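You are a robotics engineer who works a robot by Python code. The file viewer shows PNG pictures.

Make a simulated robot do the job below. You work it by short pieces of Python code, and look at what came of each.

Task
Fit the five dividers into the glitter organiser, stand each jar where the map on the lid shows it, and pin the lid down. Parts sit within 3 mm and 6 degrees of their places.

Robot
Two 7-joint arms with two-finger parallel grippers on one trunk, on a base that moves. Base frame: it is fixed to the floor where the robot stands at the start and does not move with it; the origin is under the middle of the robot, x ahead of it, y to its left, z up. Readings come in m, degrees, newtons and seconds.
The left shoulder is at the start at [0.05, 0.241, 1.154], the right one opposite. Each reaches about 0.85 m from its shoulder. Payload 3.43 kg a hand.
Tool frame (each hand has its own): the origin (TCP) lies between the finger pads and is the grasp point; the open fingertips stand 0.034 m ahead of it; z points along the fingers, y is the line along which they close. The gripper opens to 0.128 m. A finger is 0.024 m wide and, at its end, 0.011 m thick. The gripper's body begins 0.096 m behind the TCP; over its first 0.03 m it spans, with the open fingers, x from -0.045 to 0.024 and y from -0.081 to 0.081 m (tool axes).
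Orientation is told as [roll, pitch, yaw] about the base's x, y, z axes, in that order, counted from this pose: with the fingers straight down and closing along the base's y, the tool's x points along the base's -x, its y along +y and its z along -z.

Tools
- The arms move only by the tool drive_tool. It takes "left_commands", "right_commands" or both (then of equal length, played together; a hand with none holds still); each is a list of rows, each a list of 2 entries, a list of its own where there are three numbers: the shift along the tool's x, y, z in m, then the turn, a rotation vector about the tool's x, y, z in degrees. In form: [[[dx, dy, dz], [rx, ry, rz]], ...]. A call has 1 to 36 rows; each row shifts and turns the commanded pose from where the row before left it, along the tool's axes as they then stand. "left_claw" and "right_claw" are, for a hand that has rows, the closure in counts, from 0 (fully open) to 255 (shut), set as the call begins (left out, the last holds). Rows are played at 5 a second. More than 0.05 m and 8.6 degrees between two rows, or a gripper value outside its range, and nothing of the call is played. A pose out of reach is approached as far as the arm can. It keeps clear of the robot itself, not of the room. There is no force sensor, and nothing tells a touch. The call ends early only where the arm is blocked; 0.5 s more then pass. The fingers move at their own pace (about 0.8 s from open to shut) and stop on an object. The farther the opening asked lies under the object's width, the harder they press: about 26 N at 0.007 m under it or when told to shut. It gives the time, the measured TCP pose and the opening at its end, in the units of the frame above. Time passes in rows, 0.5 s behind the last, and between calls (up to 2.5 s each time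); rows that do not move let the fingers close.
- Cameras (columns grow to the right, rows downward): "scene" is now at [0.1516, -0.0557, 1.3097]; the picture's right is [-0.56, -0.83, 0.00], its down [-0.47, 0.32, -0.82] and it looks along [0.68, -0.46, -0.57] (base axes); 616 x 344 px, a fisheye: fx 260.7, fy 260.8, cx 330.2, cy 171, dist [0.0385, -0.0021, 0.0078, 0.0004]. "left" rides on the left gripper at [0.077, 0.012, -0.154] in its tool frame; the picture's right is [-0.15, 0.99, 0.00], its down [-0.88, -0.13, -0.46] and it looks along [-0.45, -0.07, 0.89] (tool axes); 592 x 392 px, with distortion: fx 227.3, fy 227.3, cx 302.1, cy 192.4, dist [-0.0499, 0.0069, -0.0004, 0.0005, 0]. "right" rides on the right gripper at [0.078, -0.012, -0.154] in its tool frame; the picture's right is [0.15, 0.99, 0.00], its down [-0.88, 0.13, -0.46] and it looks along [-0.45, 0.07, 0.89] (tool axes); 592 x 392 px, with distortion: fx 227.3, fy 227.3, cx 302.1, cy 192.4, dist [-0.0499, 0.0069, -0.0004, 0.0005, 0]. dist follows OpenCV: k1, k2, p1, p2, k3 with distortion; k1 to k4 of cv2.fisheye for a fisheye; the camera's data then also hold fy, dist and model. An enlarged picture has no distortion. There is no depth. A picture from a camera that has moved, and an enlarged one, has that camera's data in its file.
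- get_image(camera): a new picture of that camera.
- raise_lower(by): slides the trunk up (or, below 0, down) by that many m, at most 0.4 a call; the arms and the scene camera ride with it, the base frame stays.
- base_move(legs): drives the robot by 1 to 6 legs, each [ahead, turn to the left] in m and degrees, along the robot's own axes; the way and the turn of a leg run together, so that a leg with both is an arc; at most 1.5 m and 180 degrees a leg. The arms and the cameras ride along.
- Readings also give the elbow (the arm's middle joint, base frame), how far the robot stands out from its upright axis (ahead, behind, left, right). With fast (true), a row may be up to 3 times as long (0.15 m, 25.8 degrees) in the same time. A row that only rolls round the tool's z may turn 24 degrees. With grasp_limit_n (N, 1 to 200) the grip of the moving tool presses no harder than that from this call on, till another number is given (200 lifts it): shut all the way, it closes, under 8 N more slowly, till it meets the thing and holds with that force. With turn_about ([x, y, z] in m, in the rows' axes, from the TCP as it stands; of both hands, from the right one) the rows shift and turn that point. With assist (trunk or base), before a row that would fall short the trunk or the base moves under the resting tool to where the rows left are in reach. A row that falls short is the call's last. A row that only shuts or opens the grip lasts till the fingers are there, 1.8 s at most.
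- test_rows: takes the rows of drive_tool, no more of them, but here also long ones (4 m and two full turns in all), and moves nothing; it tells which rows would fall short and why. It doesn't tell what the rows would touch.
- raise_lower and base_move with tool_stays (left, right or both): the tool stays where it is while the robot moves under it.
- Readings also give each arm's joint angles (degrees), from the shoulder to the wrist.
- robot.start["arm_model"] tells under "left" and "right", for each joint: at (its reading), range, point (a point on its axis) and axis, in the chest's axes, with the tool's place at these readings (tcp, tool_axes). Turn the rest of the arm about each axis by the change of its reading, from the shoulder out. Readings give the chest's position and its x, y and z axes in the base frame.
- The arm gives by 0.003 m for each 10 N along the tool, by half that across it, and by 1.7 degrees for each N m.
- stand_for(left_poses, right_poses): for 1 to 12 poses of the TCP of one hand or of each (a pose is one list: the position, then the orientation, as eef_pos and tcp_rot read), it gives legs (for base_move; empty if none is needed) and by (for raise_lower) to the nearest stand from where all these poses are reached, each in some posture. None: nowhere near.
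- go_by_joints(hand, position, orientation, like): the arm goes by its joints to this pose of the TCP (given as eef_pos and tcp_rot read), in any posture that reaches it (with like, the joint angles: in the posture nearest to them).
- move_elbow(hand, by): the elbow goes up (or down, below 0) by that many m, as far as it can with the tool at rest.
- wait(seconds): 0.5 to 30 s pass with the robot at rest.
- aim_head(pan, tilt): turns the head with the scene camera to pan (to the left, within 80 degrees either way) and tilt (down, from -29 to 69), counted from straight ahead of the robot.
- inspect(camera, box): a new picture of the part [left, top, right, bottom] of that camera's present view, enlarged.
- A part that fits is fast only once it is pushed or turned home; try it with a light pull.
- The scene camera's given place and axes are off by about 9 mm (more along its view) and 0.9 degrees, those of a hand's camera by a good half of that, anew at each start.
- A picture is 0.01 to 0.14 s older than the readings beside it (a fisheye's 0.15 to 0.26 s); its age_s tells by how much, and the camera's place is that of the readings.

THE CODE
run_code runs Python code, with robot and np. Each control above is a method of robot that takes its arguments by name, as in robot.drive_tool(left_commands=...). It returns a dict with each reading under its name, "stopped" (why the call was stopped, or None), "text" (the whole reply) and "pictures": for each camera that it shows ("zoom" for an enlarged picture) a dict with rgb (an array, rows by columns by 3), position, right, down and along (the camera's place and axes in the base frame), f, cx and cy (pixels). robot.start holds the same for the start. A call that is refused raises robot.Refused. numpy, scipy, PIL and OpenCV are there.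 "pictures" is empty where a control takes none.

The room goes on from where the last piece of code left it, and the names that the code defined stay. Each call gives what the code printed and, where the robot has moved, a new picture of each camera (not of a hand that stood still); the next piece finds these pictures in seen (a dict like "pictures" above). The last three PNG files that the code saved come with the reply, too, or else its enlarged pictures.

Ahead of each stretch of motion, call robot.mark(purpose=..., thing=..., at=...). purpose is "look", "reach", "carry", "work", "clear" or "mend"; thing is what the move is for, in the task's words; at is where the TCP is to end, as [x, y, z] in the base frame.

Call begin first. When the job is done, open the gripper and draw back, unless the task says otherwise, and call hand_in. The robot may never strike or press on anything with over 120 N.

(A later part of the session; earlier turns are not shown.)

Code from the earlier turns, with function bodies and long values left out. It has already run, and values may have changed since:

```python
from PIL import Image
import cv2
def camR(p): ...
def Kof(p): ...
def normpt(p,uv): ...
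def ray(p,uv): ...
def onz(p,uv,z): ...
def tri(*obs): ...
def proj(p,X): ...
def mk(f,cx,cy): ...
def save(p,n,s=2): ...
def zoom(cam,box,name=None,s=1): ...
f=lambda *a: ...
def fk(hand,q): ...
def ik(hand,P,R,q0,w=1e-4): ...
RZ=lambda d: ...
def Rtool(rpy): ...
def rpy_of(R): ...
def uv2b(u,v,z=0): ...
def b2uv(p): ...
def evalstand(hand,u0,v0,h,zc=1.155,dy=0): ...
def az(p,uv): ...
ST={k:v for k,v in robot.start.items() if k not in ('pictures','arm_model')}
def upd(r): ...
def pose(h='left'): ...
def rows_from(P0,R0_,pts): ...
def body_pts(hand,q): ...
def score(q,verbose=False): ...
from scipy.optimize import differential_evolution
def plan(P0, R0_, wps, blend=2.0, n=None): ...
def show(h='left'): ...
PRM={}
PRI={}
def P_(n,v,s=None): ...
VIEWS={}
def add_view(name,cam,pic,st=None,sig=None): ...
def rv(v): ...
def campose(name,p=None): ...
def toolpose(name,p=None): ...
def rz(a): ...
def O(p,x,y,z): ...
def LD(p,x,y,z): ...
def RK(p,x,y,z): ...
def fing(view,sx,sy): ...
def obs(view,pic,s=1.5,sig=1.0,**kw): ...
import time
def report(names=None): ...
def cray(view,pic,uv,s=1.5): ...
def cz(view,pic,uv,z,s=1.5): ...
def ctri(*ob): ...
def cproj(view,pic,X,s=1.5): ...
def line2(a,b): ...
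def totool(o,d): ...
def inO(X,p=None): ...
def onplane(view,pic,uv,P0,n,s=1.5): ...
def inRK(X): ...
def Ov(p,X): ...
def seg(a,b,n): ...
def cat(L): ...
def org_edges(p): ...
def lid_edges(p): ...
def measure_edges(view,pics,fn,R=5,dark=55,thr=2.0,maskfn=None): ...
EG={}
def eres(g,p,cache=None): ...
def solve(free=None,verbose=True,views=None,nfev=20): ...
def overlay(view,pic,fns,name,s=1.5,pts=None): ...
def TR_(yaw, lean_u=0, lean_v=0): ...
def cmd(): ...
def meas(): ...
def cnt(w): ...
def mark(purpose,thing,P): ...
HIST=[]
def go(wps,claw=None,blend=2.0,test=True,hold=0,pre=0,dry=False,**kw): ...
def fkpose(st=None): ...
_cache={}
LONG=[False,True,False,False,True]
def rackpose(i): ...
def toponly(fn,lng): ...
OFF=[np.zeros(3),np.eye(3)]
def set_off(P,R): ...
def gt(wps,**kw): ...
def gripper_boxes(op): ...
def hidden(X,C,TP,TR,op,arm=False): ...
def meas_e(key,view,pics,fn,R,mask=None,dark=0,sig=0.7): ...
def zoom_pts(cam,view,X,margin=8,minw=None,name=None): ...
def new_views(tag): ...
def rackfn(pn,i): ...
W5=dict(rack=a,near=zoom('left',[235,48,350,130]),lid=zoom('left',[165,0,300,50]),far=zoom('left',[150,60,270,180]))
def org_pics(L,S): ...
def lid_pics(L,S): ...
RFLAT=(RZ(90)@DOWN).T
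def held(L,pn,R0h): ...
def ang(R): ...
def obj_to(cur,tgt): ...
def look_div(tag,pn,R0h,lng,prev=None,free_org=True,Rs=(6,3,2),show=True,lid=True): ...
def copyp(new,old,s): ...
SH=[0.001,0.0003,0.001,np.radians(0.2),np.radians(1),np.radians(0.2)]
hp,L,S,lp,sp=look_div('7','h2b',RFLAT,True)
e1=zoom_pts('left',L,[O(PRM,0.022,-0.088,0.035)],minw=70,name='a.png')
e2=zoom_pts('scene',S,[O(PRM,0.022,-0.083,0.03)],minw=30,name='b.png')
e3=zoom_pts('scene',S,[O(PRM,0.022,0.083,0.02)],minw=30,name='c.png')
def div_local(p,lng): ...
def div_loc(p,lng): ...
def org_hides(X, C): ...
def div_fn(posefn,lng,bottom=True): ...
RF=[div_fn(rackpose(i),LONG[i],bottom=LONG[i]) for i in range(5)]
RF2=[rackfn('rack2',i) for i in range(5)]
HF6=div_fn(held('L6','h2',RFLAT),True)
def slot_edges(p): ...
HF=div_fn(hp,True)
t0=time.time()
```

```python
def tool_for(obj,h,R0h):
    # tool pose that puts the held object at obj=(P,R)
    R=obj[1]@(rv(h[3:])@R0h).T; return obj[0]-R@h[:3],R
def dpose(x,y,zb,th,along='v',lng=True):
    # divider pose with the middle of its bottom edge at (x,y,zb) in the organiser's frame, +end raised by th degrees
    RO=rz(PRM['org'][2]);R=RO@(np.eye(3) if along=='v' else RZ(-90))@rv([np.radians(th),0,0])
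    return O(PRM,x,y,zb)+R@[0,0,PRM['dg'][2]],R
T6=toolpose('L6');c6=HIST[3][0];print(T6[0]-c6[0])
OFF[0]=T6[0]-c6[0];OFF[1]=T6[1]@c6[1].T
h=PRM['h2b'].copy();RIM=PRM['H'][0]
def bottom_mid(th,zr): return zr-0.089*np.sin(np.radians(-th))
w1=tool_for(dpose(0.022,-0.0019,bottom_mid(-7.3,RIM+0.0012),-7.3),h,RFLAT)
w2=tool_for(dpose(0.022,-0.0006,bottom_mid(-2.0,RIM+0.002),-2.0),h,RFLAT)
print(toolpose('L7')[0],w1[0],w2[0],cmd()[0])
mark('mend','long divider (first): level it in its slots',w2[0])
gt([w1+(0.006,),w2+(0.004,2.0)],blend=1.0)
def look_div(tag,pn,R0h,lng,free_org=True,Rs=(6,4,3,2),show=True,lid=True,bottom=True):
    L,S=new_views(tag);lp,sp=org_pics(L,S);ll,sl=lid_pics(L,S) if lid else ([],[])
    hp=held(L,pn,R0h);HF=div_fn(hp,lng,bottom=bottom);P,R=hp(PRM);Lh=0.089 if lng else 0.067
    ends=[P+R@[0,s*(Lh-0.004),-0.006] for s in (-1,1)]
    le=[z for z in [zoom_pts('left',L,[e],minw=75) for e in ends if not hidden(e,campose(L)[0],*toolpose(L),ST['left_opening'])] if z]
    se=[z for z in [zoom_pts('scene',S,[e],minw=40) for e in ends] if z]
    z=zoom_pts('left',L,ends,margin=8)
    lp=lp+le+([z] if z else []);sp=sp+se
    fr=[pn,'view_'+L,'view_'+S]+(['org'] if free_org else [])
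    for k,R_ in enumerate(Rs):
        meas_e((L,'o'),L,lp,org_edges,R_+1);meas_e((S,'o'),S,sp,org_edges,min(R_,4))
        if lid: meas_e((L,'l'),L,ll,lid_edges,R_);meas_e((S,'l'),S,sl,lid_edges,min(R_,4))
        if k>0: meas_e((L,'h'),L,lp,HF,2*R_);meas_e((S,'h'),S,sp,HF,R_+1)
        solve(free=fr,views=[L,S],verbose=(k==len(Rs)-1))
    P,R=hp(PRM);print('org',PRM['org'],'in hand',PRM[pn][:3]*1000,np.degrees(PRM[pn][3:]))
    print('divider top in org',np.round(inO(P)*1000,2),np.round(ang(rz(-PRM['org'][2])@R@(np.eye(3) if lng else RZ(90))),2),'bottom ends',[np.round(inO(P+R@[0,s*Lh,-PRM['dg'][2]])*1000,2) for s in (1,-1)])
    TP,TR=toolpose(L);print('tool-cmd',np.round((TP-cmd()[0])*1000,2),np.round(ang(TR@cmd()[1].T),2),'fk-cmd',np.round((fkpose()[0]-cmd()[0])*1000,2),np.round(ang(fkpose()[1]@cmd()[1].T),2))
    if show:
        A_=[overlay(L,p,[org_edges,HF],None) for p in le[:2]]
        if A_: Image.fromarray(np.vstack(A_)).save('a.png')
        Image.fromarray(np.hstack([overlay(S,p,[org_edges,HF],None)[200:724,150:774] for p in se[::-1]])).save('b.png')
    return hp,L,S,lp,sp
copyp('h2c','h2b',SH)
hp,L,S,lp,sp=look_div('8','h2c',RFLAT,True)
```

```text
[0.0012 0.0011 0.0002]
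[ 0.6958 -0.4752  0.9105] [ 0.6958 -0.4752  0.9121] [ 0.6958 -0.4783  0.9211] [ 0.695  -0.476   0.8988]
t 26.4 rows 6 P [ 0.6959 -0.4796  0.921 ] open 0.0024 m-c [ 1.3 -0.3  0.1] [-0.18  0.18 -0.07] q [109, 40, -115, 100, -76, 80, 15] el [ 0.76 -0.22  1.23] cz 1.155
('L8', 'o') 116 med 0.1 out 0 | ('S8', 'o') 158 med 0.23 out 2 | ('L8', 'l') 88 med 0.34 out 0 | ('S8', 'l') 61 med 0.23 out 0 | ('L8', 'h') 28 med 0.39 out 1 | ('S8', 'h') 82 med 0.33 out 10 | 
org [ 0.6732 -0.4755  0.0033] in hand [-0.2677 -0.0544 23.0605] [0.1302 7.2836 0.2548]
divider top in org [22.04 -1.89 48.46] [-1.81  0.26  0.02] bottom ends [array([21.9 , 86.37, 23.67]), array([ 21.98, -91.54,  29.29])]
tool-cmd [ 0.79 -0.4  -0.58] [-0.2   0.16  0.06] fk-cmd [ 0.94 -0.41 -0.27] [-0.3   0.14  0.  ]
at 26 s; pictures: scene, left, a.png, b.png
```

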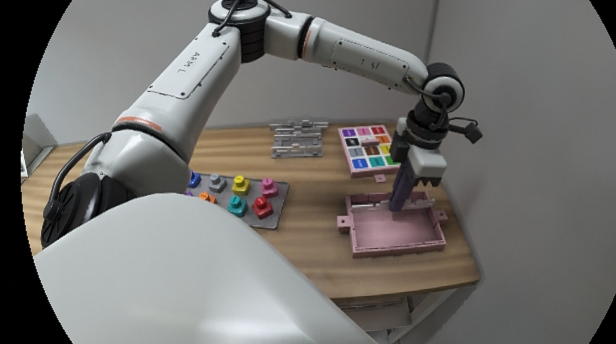

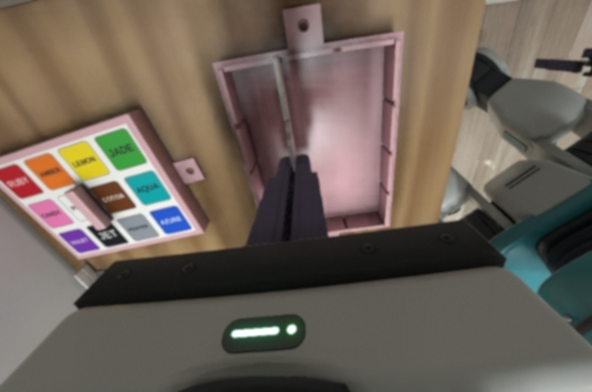

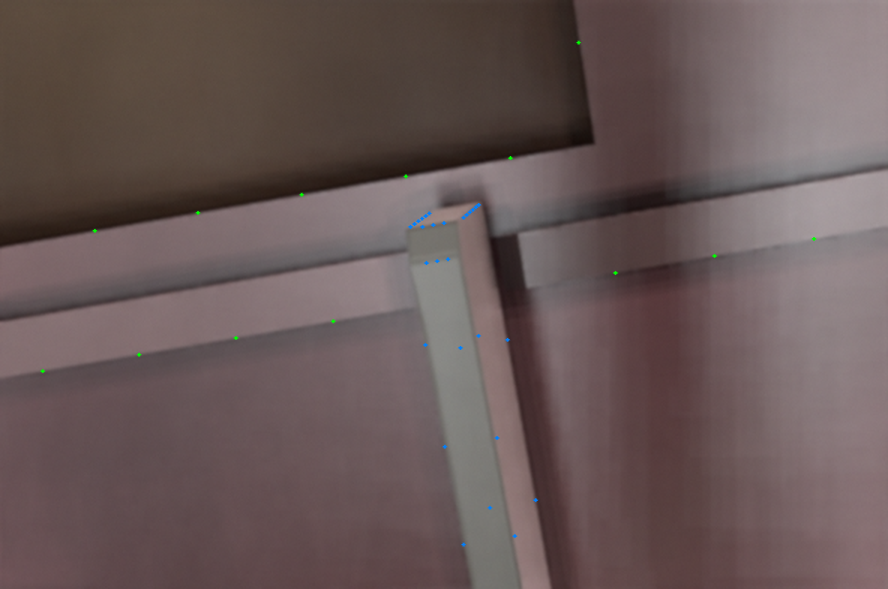

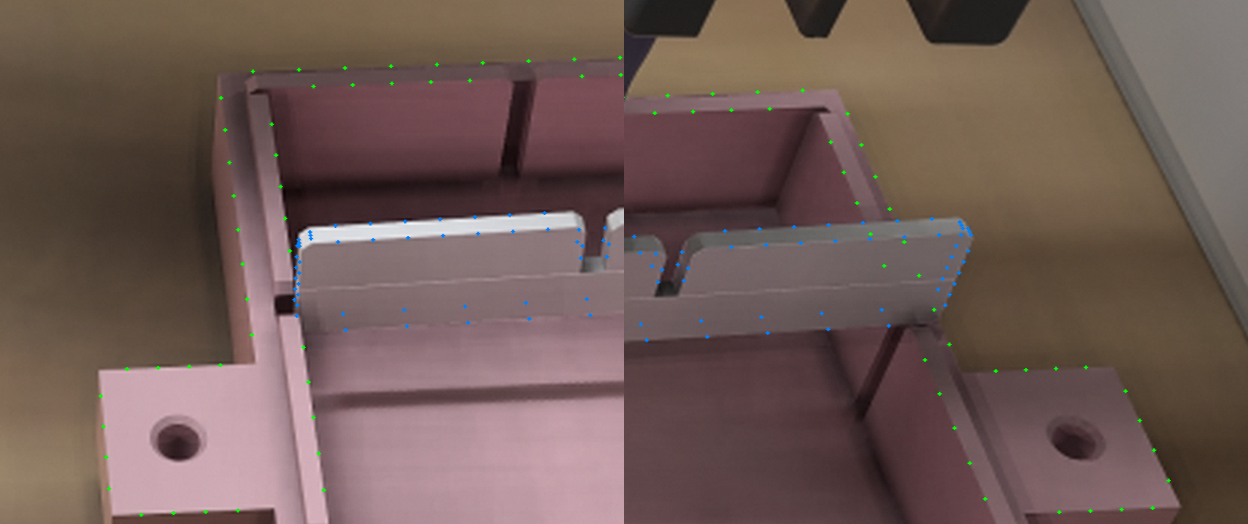

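```python
cur=hp(PRM)
w1=obj_to(cur,dpose(0.022,0.0009,0.0262,-1.8))
w2=obj_to(cur,dpose(0.022,0.0008,0.0222,0))
mark('carry','long divider (first) into the organiser',w2[0])
go([w1+(0.002,),w1+(0.002,),w2+(0.002,1.0)],blend=0.6)
copyp('h2d','h2c',SH)
hp,L,S,lp,sp=look_div('9','h2d',RFLAT,True)
```

```text
t 27.6 rows 5 P [ 0.6943 -0.4783  0.9188] open 0.0027 m-c [-0.2 -0.9  2.2] [-0.98 -0.16  0.09] q [109, 39, -116, 100, -76, 81, 16] el [ 0.76 -0.22  1.23] cz 1.155
('L9', 'o') 115 med 0.12 out 3 | ('S9', 'o') 141 med 0.23 out 9 | ('L9', 'l') 87 med 0.36 out 0 | ('S9', 'l') 62 med 0.24 out 0 | ('L9', 'h') 27 med 0.94 out 11 | ('S9', 'h') 66 med 0.38 out 10 | 
org [ 0.6731 -0.4756  0.0099] in hand [-0.731   0.2339 21.7066] [0.2556 8.2212 0.3309]
divider top in org [20.1   0.05 48.37] [-1.67 -0.39 -0.42] bottom ends [array([20.92, 88.37, 23.79]), array([ 19.59, -89.55,  28.98])]
tool-cmd [-1.06 -1.1   2.22] [-0.93 -0.11  0.1 ] fk-cmd [-0.08 -0.01  1.66] [-1.04 -0.15  0.17]
at 28 s; pictures: scene, a.png, b.png
```

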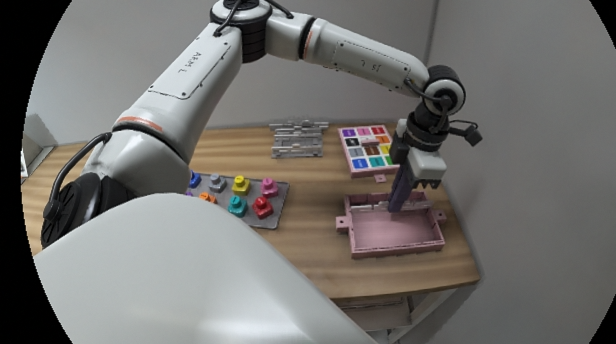

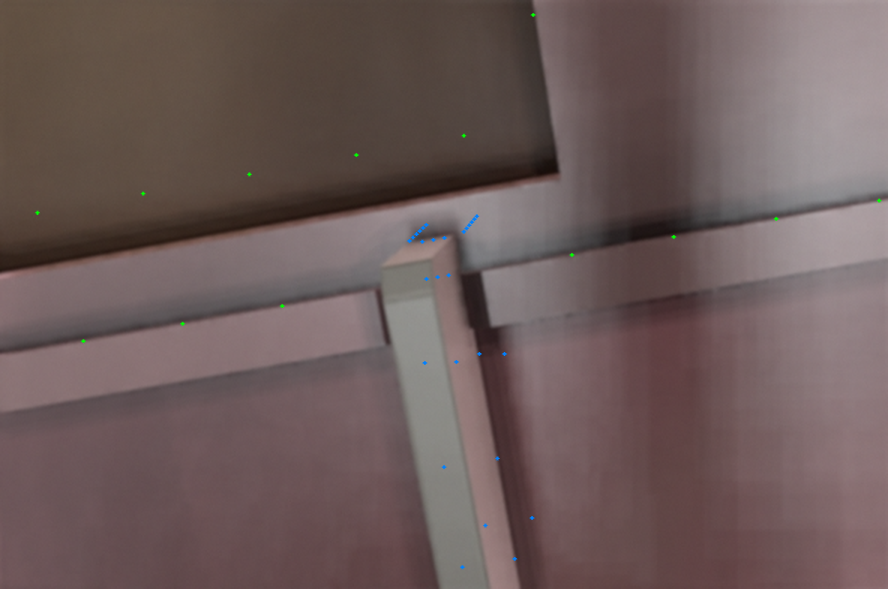

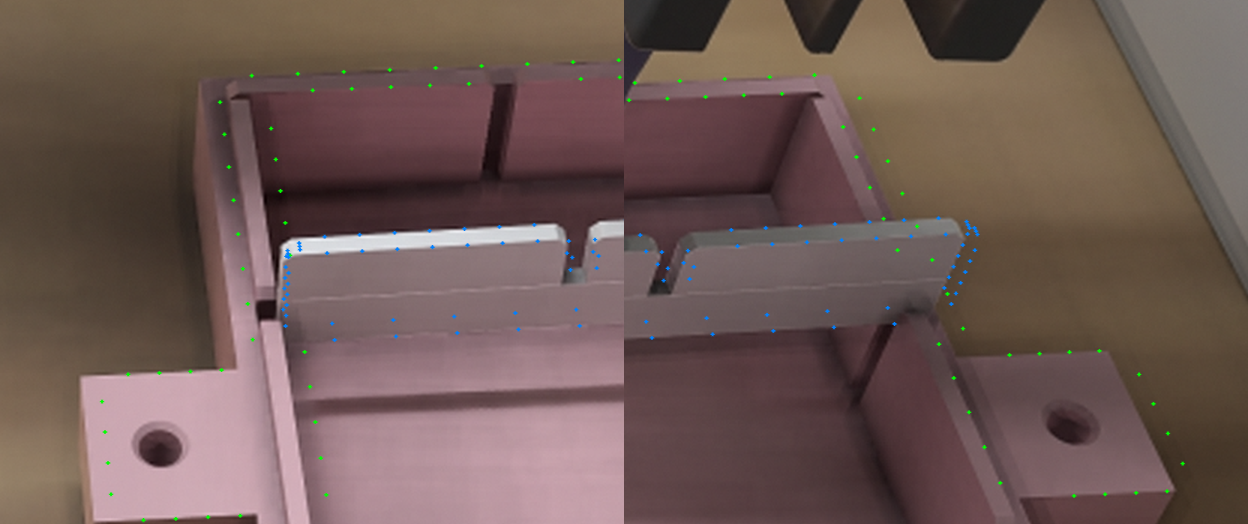

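```python
P_('orgt',[0,0,0],[0.001,0.01,0.01])
def RO_(p): return rz(p['org'][2])@rv([p['orgt'][1],p['orgt'][2],0])
def Ov(p,X): return np.array([p['org'][0],p['org'][1],p['zt'][0]+p['orgt'][0]])+np.asarray(X)@RO_(p).T
def O(p,x,y,z): return Ov(p,[x,y,z])
def inO(X,p=None):
    p=p or PRM; return RO_(p).T@(np.array(X)-O(p,0,0,0))
ORG0=np.array([0.6736,-0.4754,0.0011])
PRM['org'][:]=[0.6735,-0.4725,0.012];PRM['view_L9'][:]=0;PRM['view_S9'][:]=0;PRM['h2d'][:]=PRM['h2c']
HF=div_fn(hp,True)
for k,R_ in enumerate((8,5,3,2)):
    meas_e((L,'o'),L,lp,org_edges,R_+1);meas_e((S,'o'),S,sp,org_edges,min(R_,4))
    meas_e((L,'l'),L,EG[(L,'l')]['pics'],lid_edges,3);meas_e((S,'l'),S,EG[(S,'l')]['pics'],lid_edges,3)
    EG.pop((L,'h'),None);EG.pop((S,'h'),None)
    if k>0: meas_e((L,'h'),L,lp,HF,2*R_);meas_e((S,'h'),S,sp,HF,R_+1)
    solve(free=['h2d','org','orgt','view_'+L,'view_'+S],views=[L,S],verbose=R_==2)
report(['org','orgt','h2d','view_L9','view_S9'])
P,R=hp(PRM);print(inO(P)*1000,ang(RO_(PRM).T@R),[np.round(inO(P+R@[0,s*0.089,-0.022])*1000,2) for s in (1,-1)])
TP,TR=toolpose(L);print('tool-cmd',np.round((TP-cmd()[0])*1000,2),np.round(ang(TR@cmd()[1].T),2))
overlay(L,lp[3],[org_edges,HF],'a.png')
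e3=zoom_pts('scene',S,[O(PRM,0.022,0.086,0.026)],minw=14);e2=zoom_pts('scene',S,[O(PRM,0.022,-0.088,0.028)],minw=14)
print(e3['f'])
def crop(view,pic,X,r=60,s=7):
    c=cproj(view,pic,X,1)[0].astype(int);return np.array(Image.fromarray(pic['rgb']).crop((c[0]-r,c[1]-r,c[0]+r,c[1]+r)).resize((2*r*s,2*r*s),Image.BICUBIC))
Image.fromarray(np.hstack([crop(S,e3,O(PRM,0.022,0.086,0.026),50,6),crop(S,e2,O(PRM,0.022,-0.088,0.028),50,6)])).save('b.png')
save(zoom('scene',[325,170,455,275]),'c.png',1.5)
```

```text
('L9', 'o') 118 med 0.17 out 5 | ('S9', 'o') 158 med 0.17 out 0 | ('L9', 'l') 88 med 0.35 out 1 | ('S9', 'l') 63 med 0.24 out 2 | ('L9', 'h') 28 med 1.19 out 12 | ('S9', 'h') 84 med 0.43 out 9 | 
org [ 0.6731 -0.4726  0.0095] +- [0.0002 0.0001 0.0006]
orgt [-0.0001 -0.0008 -0.0011] +- [0.0002 0.0011 0.0007]
h2d [-0.0025  0.0007  0.0213  0.0057  0.1344 -0.0015] +- [0.0001 0.0001 0.0002 0.0023 0.0021 0.0012]
view_L9 [-0.85 -0.26 -0.05] [0.07 0.03 0.01] +- [0.1 0.1 0.2] [0.06 0.03 0.03]
view_S9 [ 0.   -0.01  0.44] [-0.01  0.03 -0.  ] +- [0.2 0.5 0.4] [0.06 0.03 0.03]
[19.6452 -1.2147 48.9964] [-1.0885 -0.4359  0.0111] [array([19.8 , 87.35, 25.31]), array([ 19.82, -90.62,  28.69])]
tool-cmd [-1.06 -1.12  2.16] [-0.91 -0.12  0.1 ]
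2298.0
at 28 s; pictures: a.png, b.png, c.png
```

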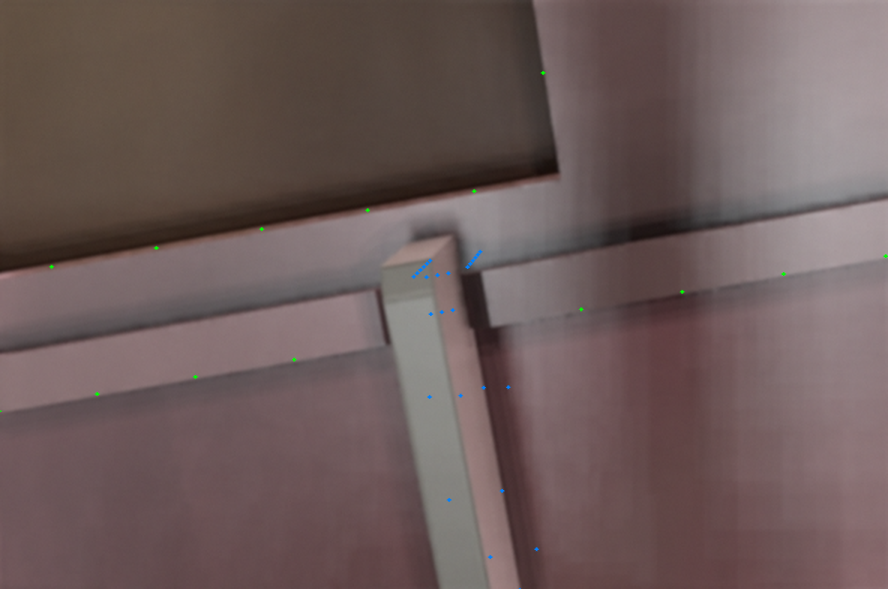

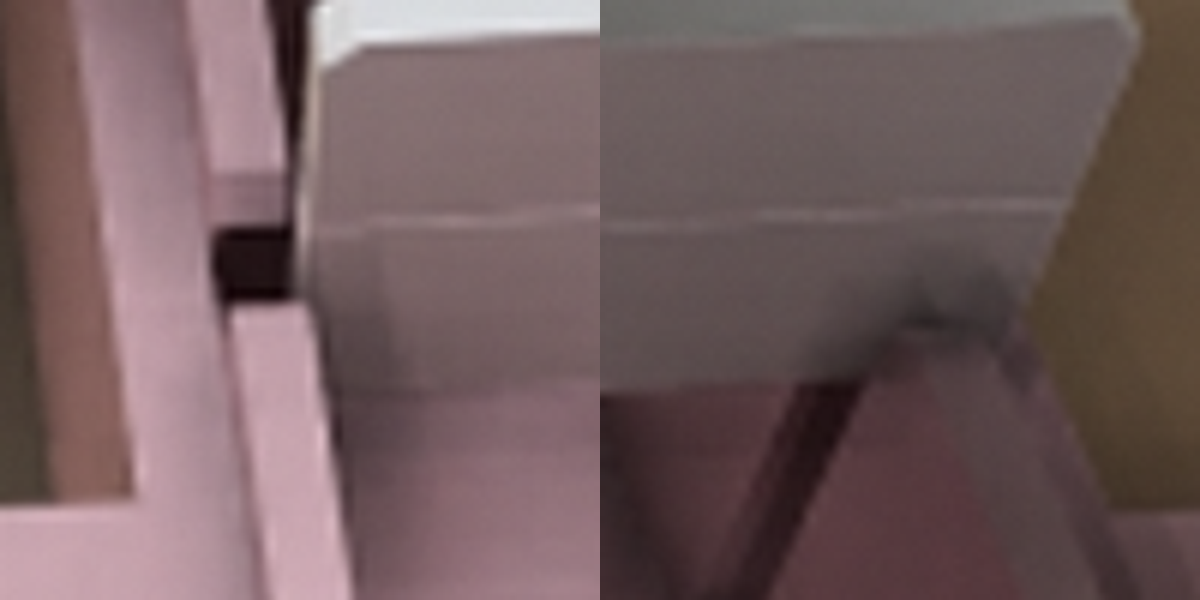

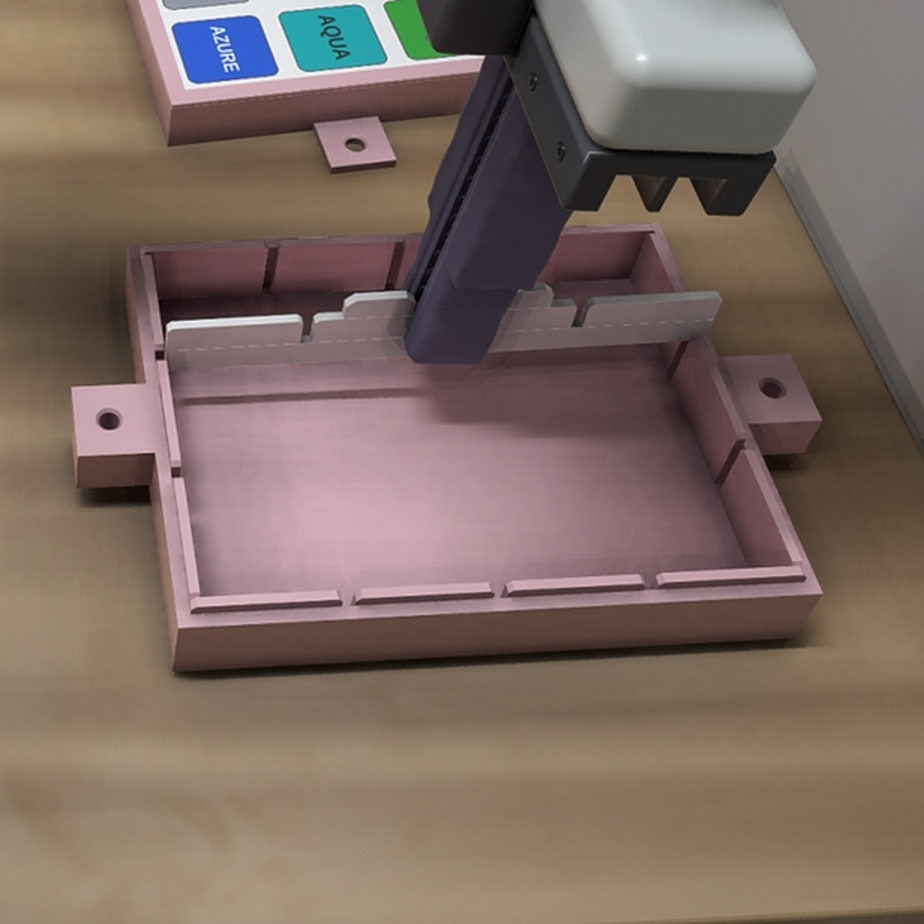

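```python
from scipy.ndimage import gaussian_filter
def grads(pic,s):
    k='_g%.1f'%s
    if k not in pic:
        im=pic['rgb'].astype(np.float32)
        gx=gaussian_filter(im,(s,s,0),order=(0,1,0));gy=gaussian_filter(im,(s,s,0),order=(1,0,0))
        pic[k]=np.stack([(gx*gx).sum(2),(gx*gy).sum(2),(gy*gy).sum(2)],2)*s*s
    return pic[k]
def visible(view,fn,mask=None):
    X,T=fn(PRM);C,Rc=campose(view);V=VIEWS[view];m0=mask or getattr(fn,'mask',None);ok=np.ones(len(X),bool)
    TP,TR=(toolpose(view) if V['cam']=='left' else (V['TP'],V['TR'])) if 'TP' in V else (None,None)
    for i in range(len(X)):
        if m0 is not None and not m0(i,X[i],C): ok[i]=False
        elif TP is not None and hidden(X[i],C,TP,TR,V['open'],V['cam']=='scene'): ok[i]=False
    return ok
def coarse(pn,rng,groups,s=1.5,iters=40,seed=0,cap=6.0):
    items=[]
    for view,pics,fn in groups:
        X,T=fn(PRM);ok=visible(view,fn);C,Rc=campose(view);taken=~ok
        for pic in sorted(pics,key=lambda p:-p['f']):
            uv=cproj(view,pic,X,1);h,w=pic['rgb'].shape[:2];m=12
            sel=~taken&(uv[:,0]>m)&(uv[:,0]<w-m)&(uv[:,1]>m)&(uv[:,1]<h-m)
            if not sel.any(): continue
            t=cproj(view,pic,X[sel]+T[sel]*1e-3,1)-uv[sel];t/=np.linalg.norm(t,axis=1,keepdims=True)
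            W=np.c_[t[:,1]**2,-2*t[:,0]*t[:,1],t[:,0]**2]
            depth=np.median(((X[sel]-C)@Rc)[:,2]);ss=max(s,round(pic['f']/depth*0.00022*2)/2)
            items.append((fn,np.where(sel)[0],C,Rc,pic,grads(pic,ss),W));taken|=sel
    x0=PRM[pn].copy();rng=np.array(rng,float);act=np.where(rng>0)[0]
    def cost(d):
        p=dict(PRM);x=x0.copy();x[act]+=d;p[pn]=x;tot=0;cache={}
        for fn,ii,C,Rc,pic,G,W in items:
            if fn not in cache: cache[fn]=fn(p)[0]
            c=(cache[fn][ii]-C)@Rc;u=c[:,0]/c[:,2]*pic['f']+pic['cx'];v=c[:,1]/c[:,2]*pic['f']+pic['cy']
            u=np.clip(np.round(u).astype(int),0,G.shape[1]-1);v=np.clip(np.round(v).astype(int),0,G.shape[0]-1)
            g=np.sqrt(np.maximum((G[v,u]*W).sum(1),0));tot+=np.log1p(g/1.5).sum()
        return -tot
    r=differential_evolution(cost,[(-a,a) for a in rng[act]],maxiter=iters,popsize=15,seed=seed,polish=False,tol=1e-4,init='sobol')
    x=x0.copy();x[act]+=r.x;PRM[pn]=x
    return r.fun,cost(np.zeros(len(act)))
D=np.radians
PRM['h2d']=PRM['h2c'].copy();PRI['h2d']=(PRM['h2c'].copy(),np.array([0.003,0.001,0.003,D(1),D(3),D(1.5)]))
t0=time.time()
print(coarse('h2d',[0.003,0.001,0.003,D(1),D(2.5),D(1.5)],[(L,lp,HF),(S,sp+[e2,e3],HF)],iters=60),time.time()-t0)
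for R_ in (3,2):
    meas_e((L,'h'),L,lp,HF,R_+1);meas_e((S,'h'),S,sp+[e2,e3],HF,R_)
    solve(free=['h2d','org','orgt','view_'+L,'view_'+S],views=[L,S],verbose=R_==2)
print(PRM['h2d'][:3]*1000,np.degrees(PRM['h2d'][3:]),PRM['org'])
P,R=hp(PRM);print(inO(P)*1000,ang(RO_(PRM).T@R),[np.round(inO(P+R@[0,s*0.089,-0.022])*1000,2) for s in (1,-1)])
overlay(L,lp[3],[org_edges,HF],'a.png');overlay(S,e3,[org_edges,HF],'b.png');overlay(S,e2,[org_edges,HF],'c.png');
```

```text
(np.float64(-297.160341366461), np.float64(-175.79019478500783)) 9.049950361251831
('L9', 'o') 118 med 0.15 out 5 | ('S9', 'o') 158 med 0.16 out 0 | ('L9', 'l') 88 med 0.36 out 1 | ('S9', 'l') 63 med 0.22 out 2 | ('L9', 'h') 28 med 0.41 out 0 | ('S9', 'h') 80 med 0.3 out 3 | 
[-1.4675 -1.173  23.5939] [0.1786 7.8866 0.0032] [ 0.6731 -0.4726  0.0096]
[21.495  -1.9729 46.5543] [-1.2697 -0.3371 -0.0835] [array([21.76, 86.52, 22.59]), array([ 21.49, -91.44,  26.53])]
at 28 s; pictures: a.png, b.png, c.png
```

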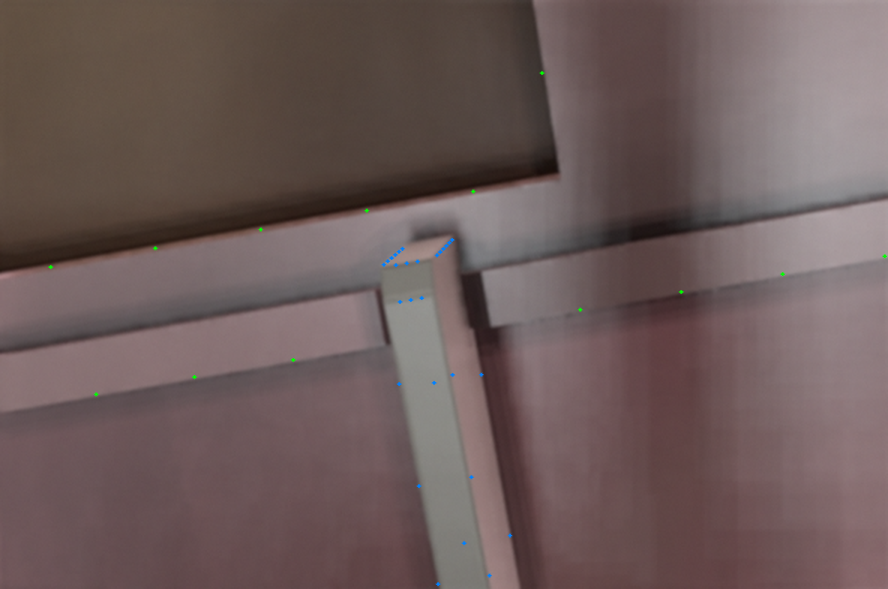

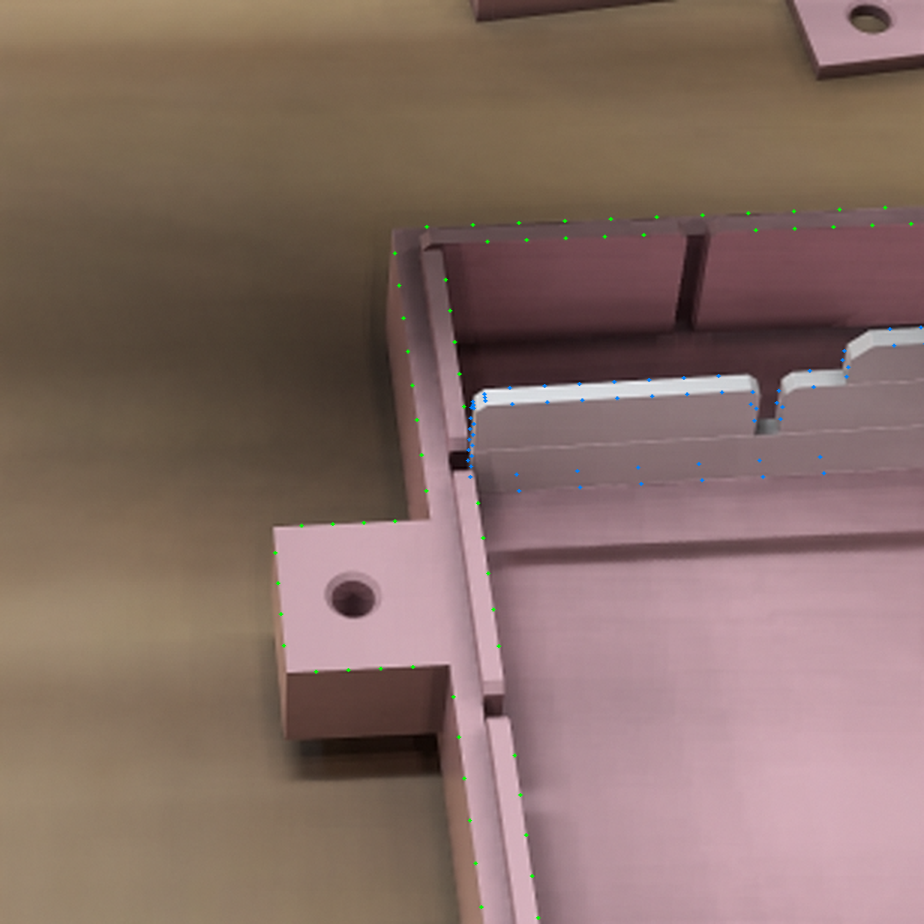

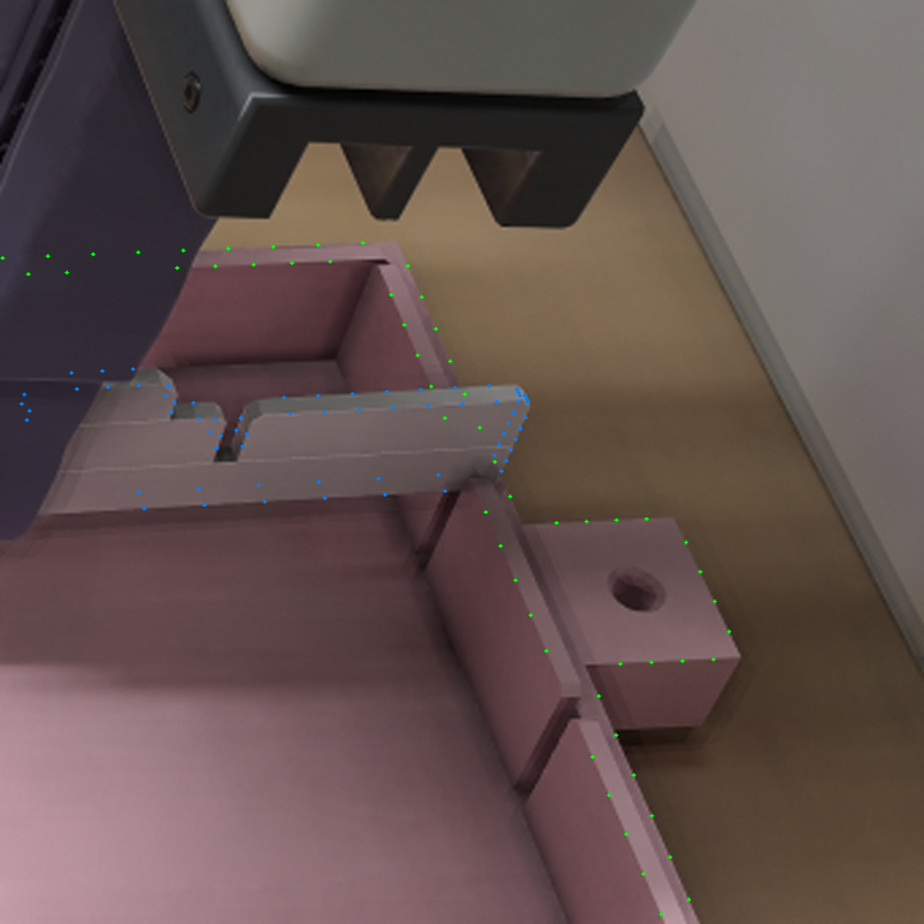

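```python
def dpose(x,y,zb,th,along='v'):
    R=rz(PRM['org'][2])@(np.eye(3) if along=='v' else RZ(-90))@rv([np.radians(th),0,0])
    return O(PRM,x,y,zb)+R@[0,0,PRM['dg'][2]],R
SH=np.array([0.002,0.0008,0.002,D(0.5),D(2),D(0.6)])
def look_div(tag,pn,old,R0h,lng,rng=(0.002,0.0012,0.002,D(0.6),D(1.5),D(0.8)),orng=(0.003,0.003,D(1)),show=True,bottom=True,sh=None):
    L,S=new_views(tag);lp,sp=org_pics(L,S);ll,sl=lid_pics(L,S)
    PRM.pop(pn,None);P_(pn,PRM[old].copy() if isinstance(old,str) else old,SH if sh is None else sh)
    PRM['orgt'][:]=0
    for R_ in (5,3):
        meas_e((L,'l'),L,ll,lid_edges,R_);meas_e((S,'l'),S,sl,lid_edges,3)
        solve(free=['view_'+L,'view_'+S],views=[L,S],verbose=False)
    o0=PRM['org'].copy()
    coarse('org',orng,[(S,sp,org_edges)],iters=15)
    for R_ in (9,4,3):
        meas_e((L,'o'),L,lp,org_edges,R_);meas_e((S,'o'),S,sp,org_edges,3)
        solve(free=['org','orgt','view_'+L,'view_'+S],views=[L,S],verbose=False)
    hp=held(L,pn,R0h);HF=div_fn(hp,lng,bottom=bottom);P,R=hp(PRM);Lh=0.089 if lng else 0.067
    ends=[P+R@[0,s*(Lh-0.004),-0.006] for s in (-1,1)]
    le=[z for z in [zoom_pts('left',L,[e],minw=75) for e in ends if not hidden(e,campose(L)[0],*toolpose(L),ST['left_opening'])] if z]
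    se=[z for z in [zoom_pts('scene',S,[e],minw=40) for e in ends] if z]
    z=zoom_pts('left',L,ends,margin=8)
    lp=lp+le+([z] if z else []);sp=sp+se
    c=coarse(pn,rng,[(L,lp,HF),(S,sp,HF)],iters=50)
    for R_ in (3,2):
        meas_e((L,'h'),L,lp,HF,R_+1);meas_e((S,'h'),S,sp,HF,R_)
        solve(free=[pn,'org','orgt','view_'+L,'view_'+S],views=[L,S],verbose=R_==2)
    P,R=hp(PRM);print('org',PRM['org'],'moved',np.round((PRM['org']-o0)*[1000,1000,57.3],2),'tilt',np.round(PRM['orgt']*[1000,57.3,57.3],2),'in hand',np.round(PRM[pn][:3]*1000,2),np.round(np.degrees(PRM[pn][3:]),2))
    print('divider top in org',np.round(inO(P)*1000,2),np.round(ang((np.eye(3) if lng else RZ(90))@RO_(PRM).T@R),2),'bottom ends',[np.round(inO(P+R@[0,s*Lh,-PRM['dg'][2]])*1000,2).tolist() for s in (1,-1)])
    TP,TR=toolpose(L);print('tool-cmd',np.round((TP-cmd()[0])*1000,2),np.round(ang(TR@cmd()[1].T),2),'fk-cmd',np.round((fkpose()[0]-cmd()[0])*1000,2),np.round(ang(fkpose()[1]@cmd()[1].T),2))
    if show:
        A_=[overlay(L,p,[org_edges,HF],None)[100:490,120:770] for p in le[:2]]
        if A_: Image.fromarray(np.hstack(A_)).save('a.png')
        Image.fromarray(np.hstack([overlay(S,p,[org_edges,HF],None)[200:724,150:774] for p in se[::-1]])).save('b.png')
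    return hp,L,S,lp,sp
OFF[0]=np.array([0.0007,0.0,-0.0003]);OFF[1]=rv(D([-0.25,0.03,0.0]))
h=PRM['h2d'].copy();h[1]=-0.0003
w=tool_for(dpose(0.022,-0.0008,0.0335,-2.2),h,RFLAT)
print(w[0]-OFF[0]-cmd()[0])
mark('mend','long divider (first): centre it over its slots',w[0])
gt([(w[0]+[0,-0.001,-0.002],w[1],0.005),w+(0.002,)],blend=0.8)
hp,L,S,lp,sp=look_div('10','h2e',h,RFLAT,True)
```

```text
[-0.0003  0.0013  0.0115]
t 28.7 rows 4 P [ 0.6938 -0.4761  0.9283] open 0.0028 m-c [-0.4  0.   0.2] [-0.14  0.05 -0.04] q [110, 40, -115, 101, -75, 82, 16] el [ 0.76 -0.21  1.23] cz 1.155
('L10', 'l') 91 med 0.39 out 1 | ('S10', 'l') 62 med 0.26 out 1 | ('L10', 'o') 134 med 0.15 out 0 | ('S10', 'o') 157 med 0.11 out 1 | ('L10', 'h') 28 med 0.37 out 2 | ('S10', 'h') 83 med 0.31 out 5 | 
org [ 0.673  -0.4723  0.011 ] moved [-0.11  0.27  0.08] tilt [-0.2  -0.    0.02] in hand [-1.32 -1.45 25.47] [-0.08  8.27  0.22]
divider top in org [21.1  -0.73 54.49] [-2.42  0.23 -0.28] bottom ends [[21.44, 87.26, 28.75], [20.58, -90.58, 36.28]]
tool-cmd [-1.43 -0.61  0.4 ] [-0.1   0.01  0.  ] fk-cmd [0.17 0.34 0.04] [-0.07 -0.06 -0.07]
at 29 s; pictures: scene, left, a.png, b.png
```

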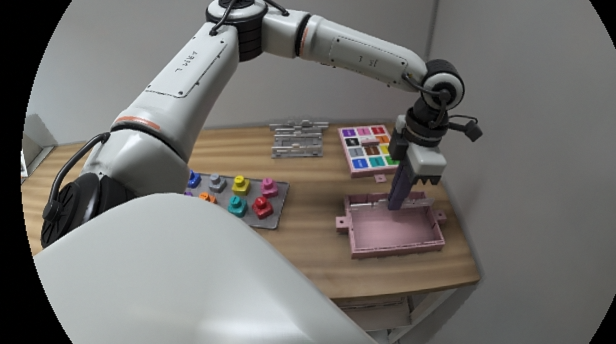

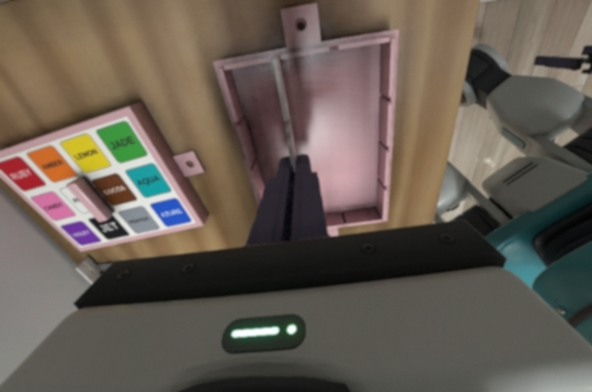

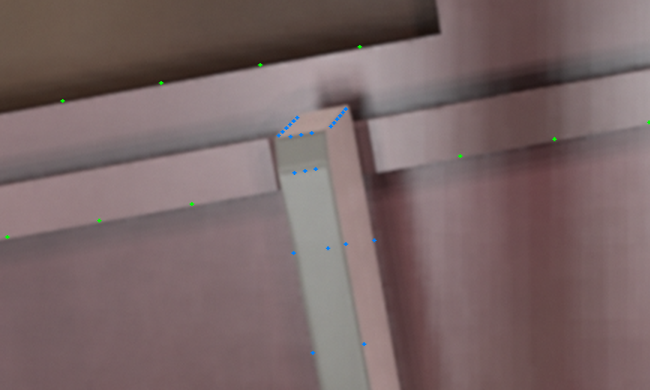

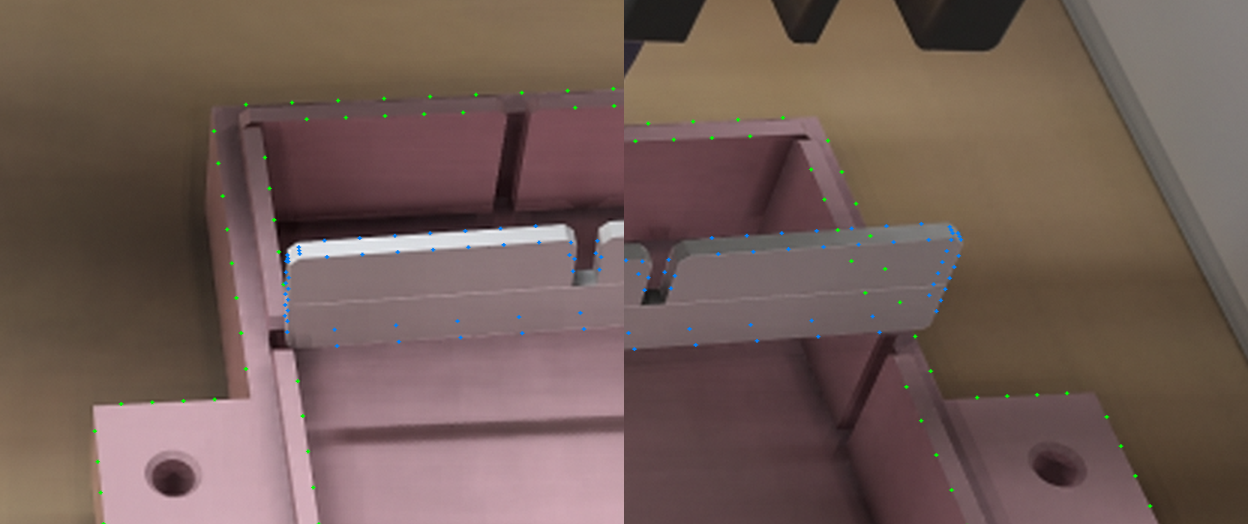

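```python
HF=div_fn(hp,True)
z=zoom('left',[250,110,335,180])
def tips(L,op=0.003):
    P,R=toolpose(L);return [P+R@[0.0115,s*op/2,zz] for s in (1,-1) for zz in (0.034,0.02,0.0,-0.02)]
overlay(L,z,[HF,tips(L)],'a.png')
overlay('L5',W5['rack'],[tips('L5')],'b.png')
overlay(L,lp[-1],[HF,tips(L),org_edges],'c.png');
```

```text
at 29 s; pictures: a.png, b.png, c.png
```

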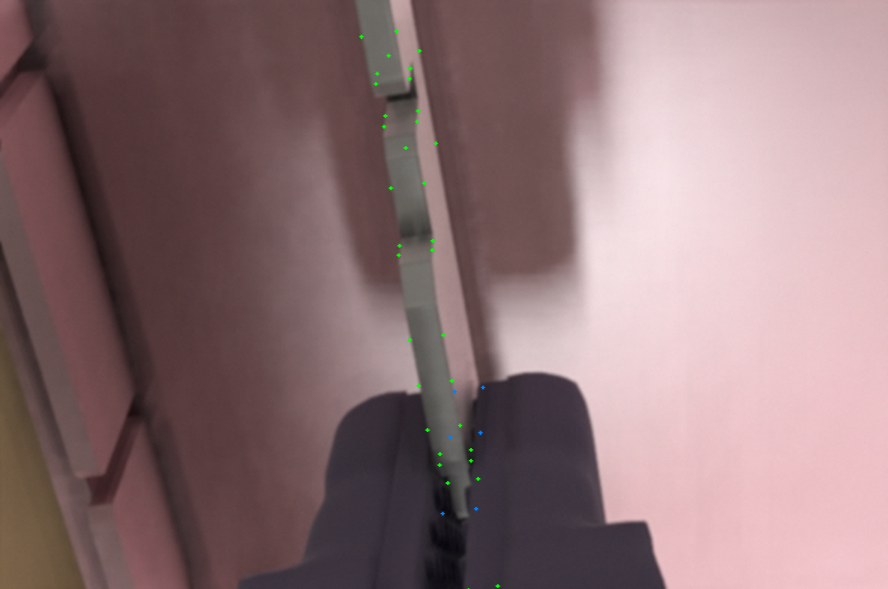

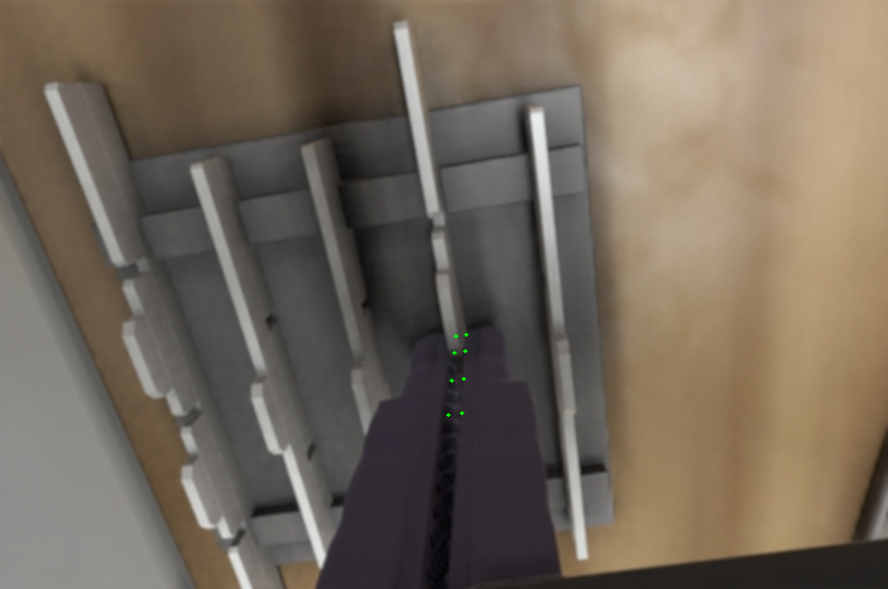

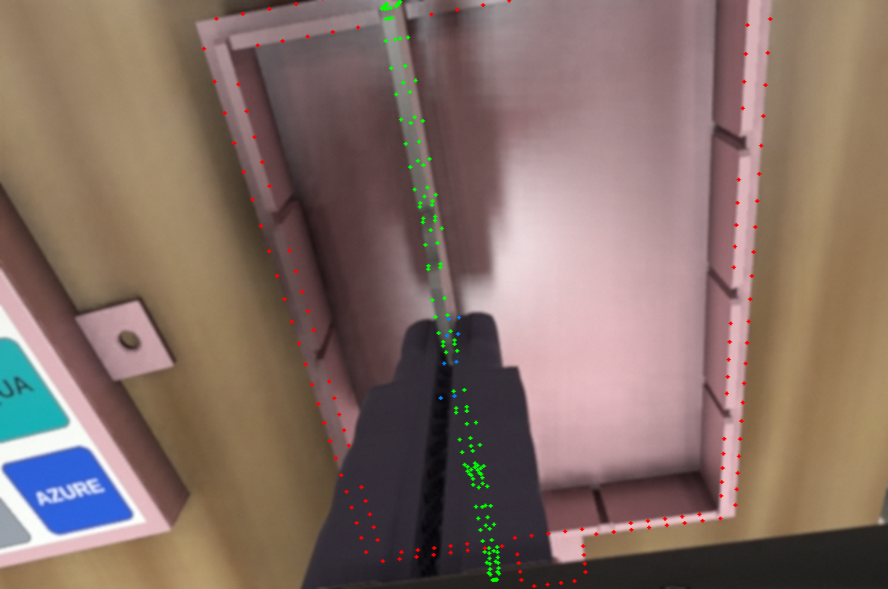

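```python
cur=hp(PRM)
w1=obj_to(cur,dpose(0.022,-0.0005,0.0325,-2.4))
w2=obj_to(cur,dpose(0.022,-0.0003,0.0255,-2.4))
w3=obj_to(cur,dpose(0.022,0.0009,0.0250,-2.4))
mark('carry','long divider (first) into the organiser',w3[0])
go([w1+(0.0015,),w2+(0.004,),w3+(0.0015,)],blend=0.6)
hp,L,S,lp,sp=look_div('11','h2f','h2e',RFLAT,True)
```

```text
t 29.9 rows 5 P [ 0.6952 -0.4736  0.9231] open 0.0028 m-c [0.2 0.  2.6] [-0.17  0.29 -0.32] q [109, 41, -115, 101, -76, 81, 16] el [ 0.75 -0.21  1.22] cz 1.155
('L11', 'l') 87 med 0.41 out 1 | ('S11', 'l') 60 med 0.25 out 1 | ('L11', 'o') 133 med 0.13 out 0 | ('S11', 'o') 160 med 0.14 out 3 | ('L11', 'h') 28 med 0.28 out 2 | ('S11', 'h') 82 med 0.4 out 4 | 
org [ 0.6728 -0.4724  0.011 ] moved [-0.13 -0.09  0.  ] tilt [-0.04 -0.06  0.04] in hand [ 0.07 -0.63 24.52] [0.04 8.42 0.16]
divider top in org [21.86  1.3  48.62] [-2.49  0.11 -0.2 ] bottom ends [[22.13, 89.26, 22.77], [21.51, -88.57, 30.52]]
tool-cmd [-0.76  0.31  1.38] [-0.1   0.28 -0.26] fk-cmd [-0.06  0.13  0.34] [-0.23  0.26 -0.35]
at 30 s; pictures: scene, left, a.png, b.png
```

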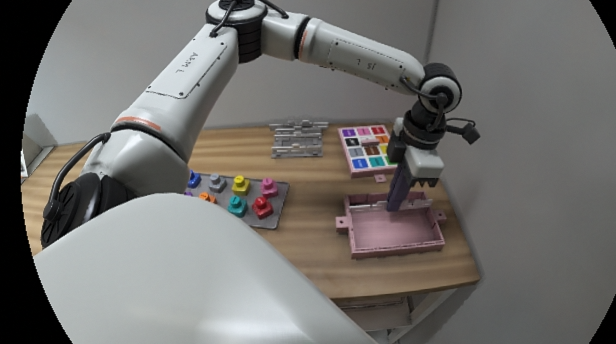

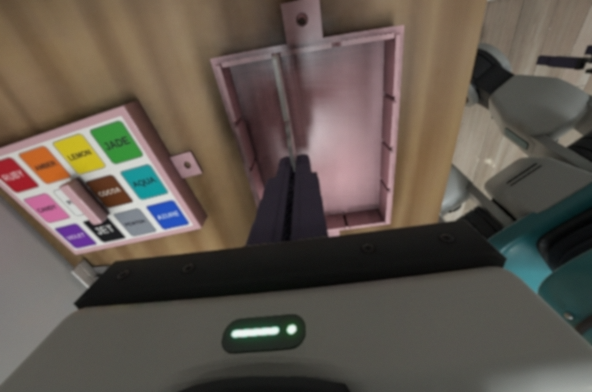

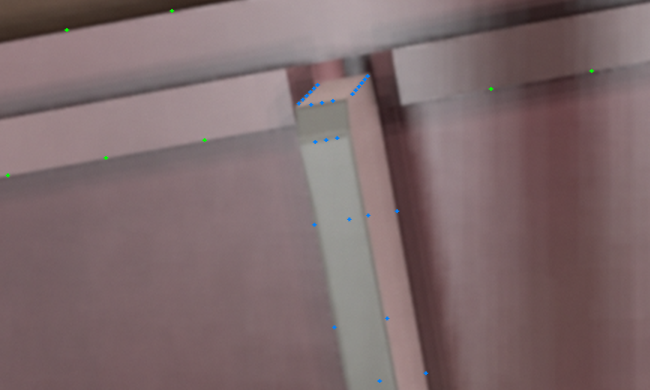

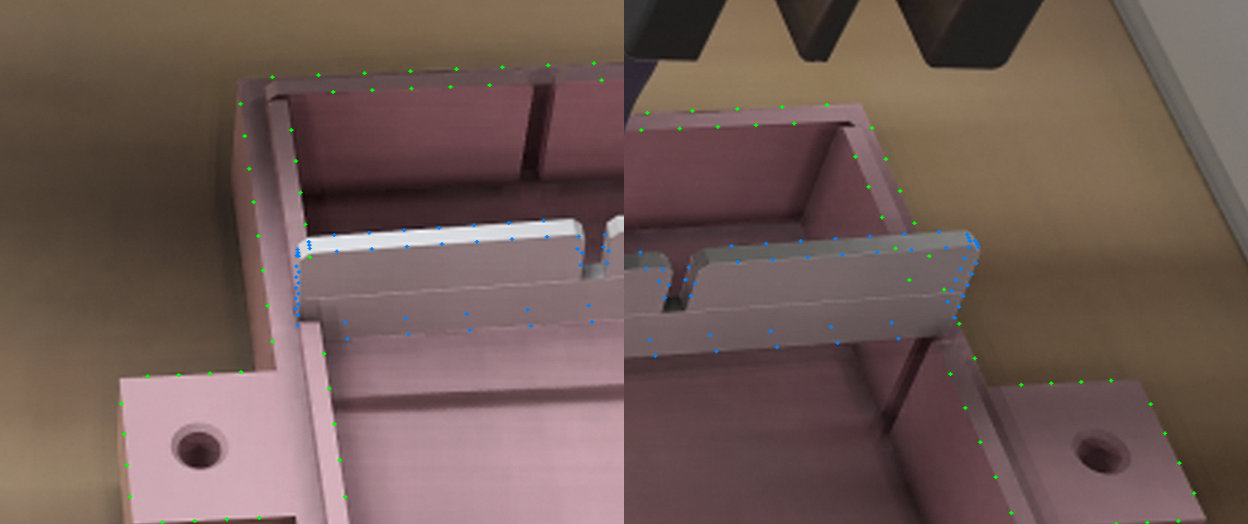

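```python
def warp(pic,x0,x1,y0,y1,f=2000):
    xs,ys=np.meshgrid(np.arange(x0,x1,1/f),np.arange(y0,y1,1/f))
    return cv2.remap(pic['rgb'],(xs*pic['f']+pic['cx']).astype(np.float32),(ys*pic['f']+pic['cy']).astype(np.float32),cv2.INTER_CUBIC)
A_=[]
for v in ('L7','L8','L9','L10','L11'):
    pics=EG[(v,'h')]['pics']
    big=[p for p in pics if 0<-0.04*p['f']+p['cx']<592 and 30<-0.12*p['f']+p['cy']<360][-1]
    top=[p for p in pics if 0<-0.1*p['f']+p['cx']<592 and 30<-0.6*p['f']+p['cy']<360]
    top=max(top,key=lambda p:p['f'])
    a=np.vstack([warp(top,-0.17,-0.05,-0.66,-0.54)[:240,:240],warp(big,-0.1,0.02,-0.2,-0.05)[:300,:240]]).copy()
    a[:,120]=[0,255,0];a[120]=[0,255,0];a[340]=[0,255,0];A_.append(a)
Image.fromarray(np.hstack(A_)).save('a.png')
```

```text
at 30 s; pictures: a.png
```

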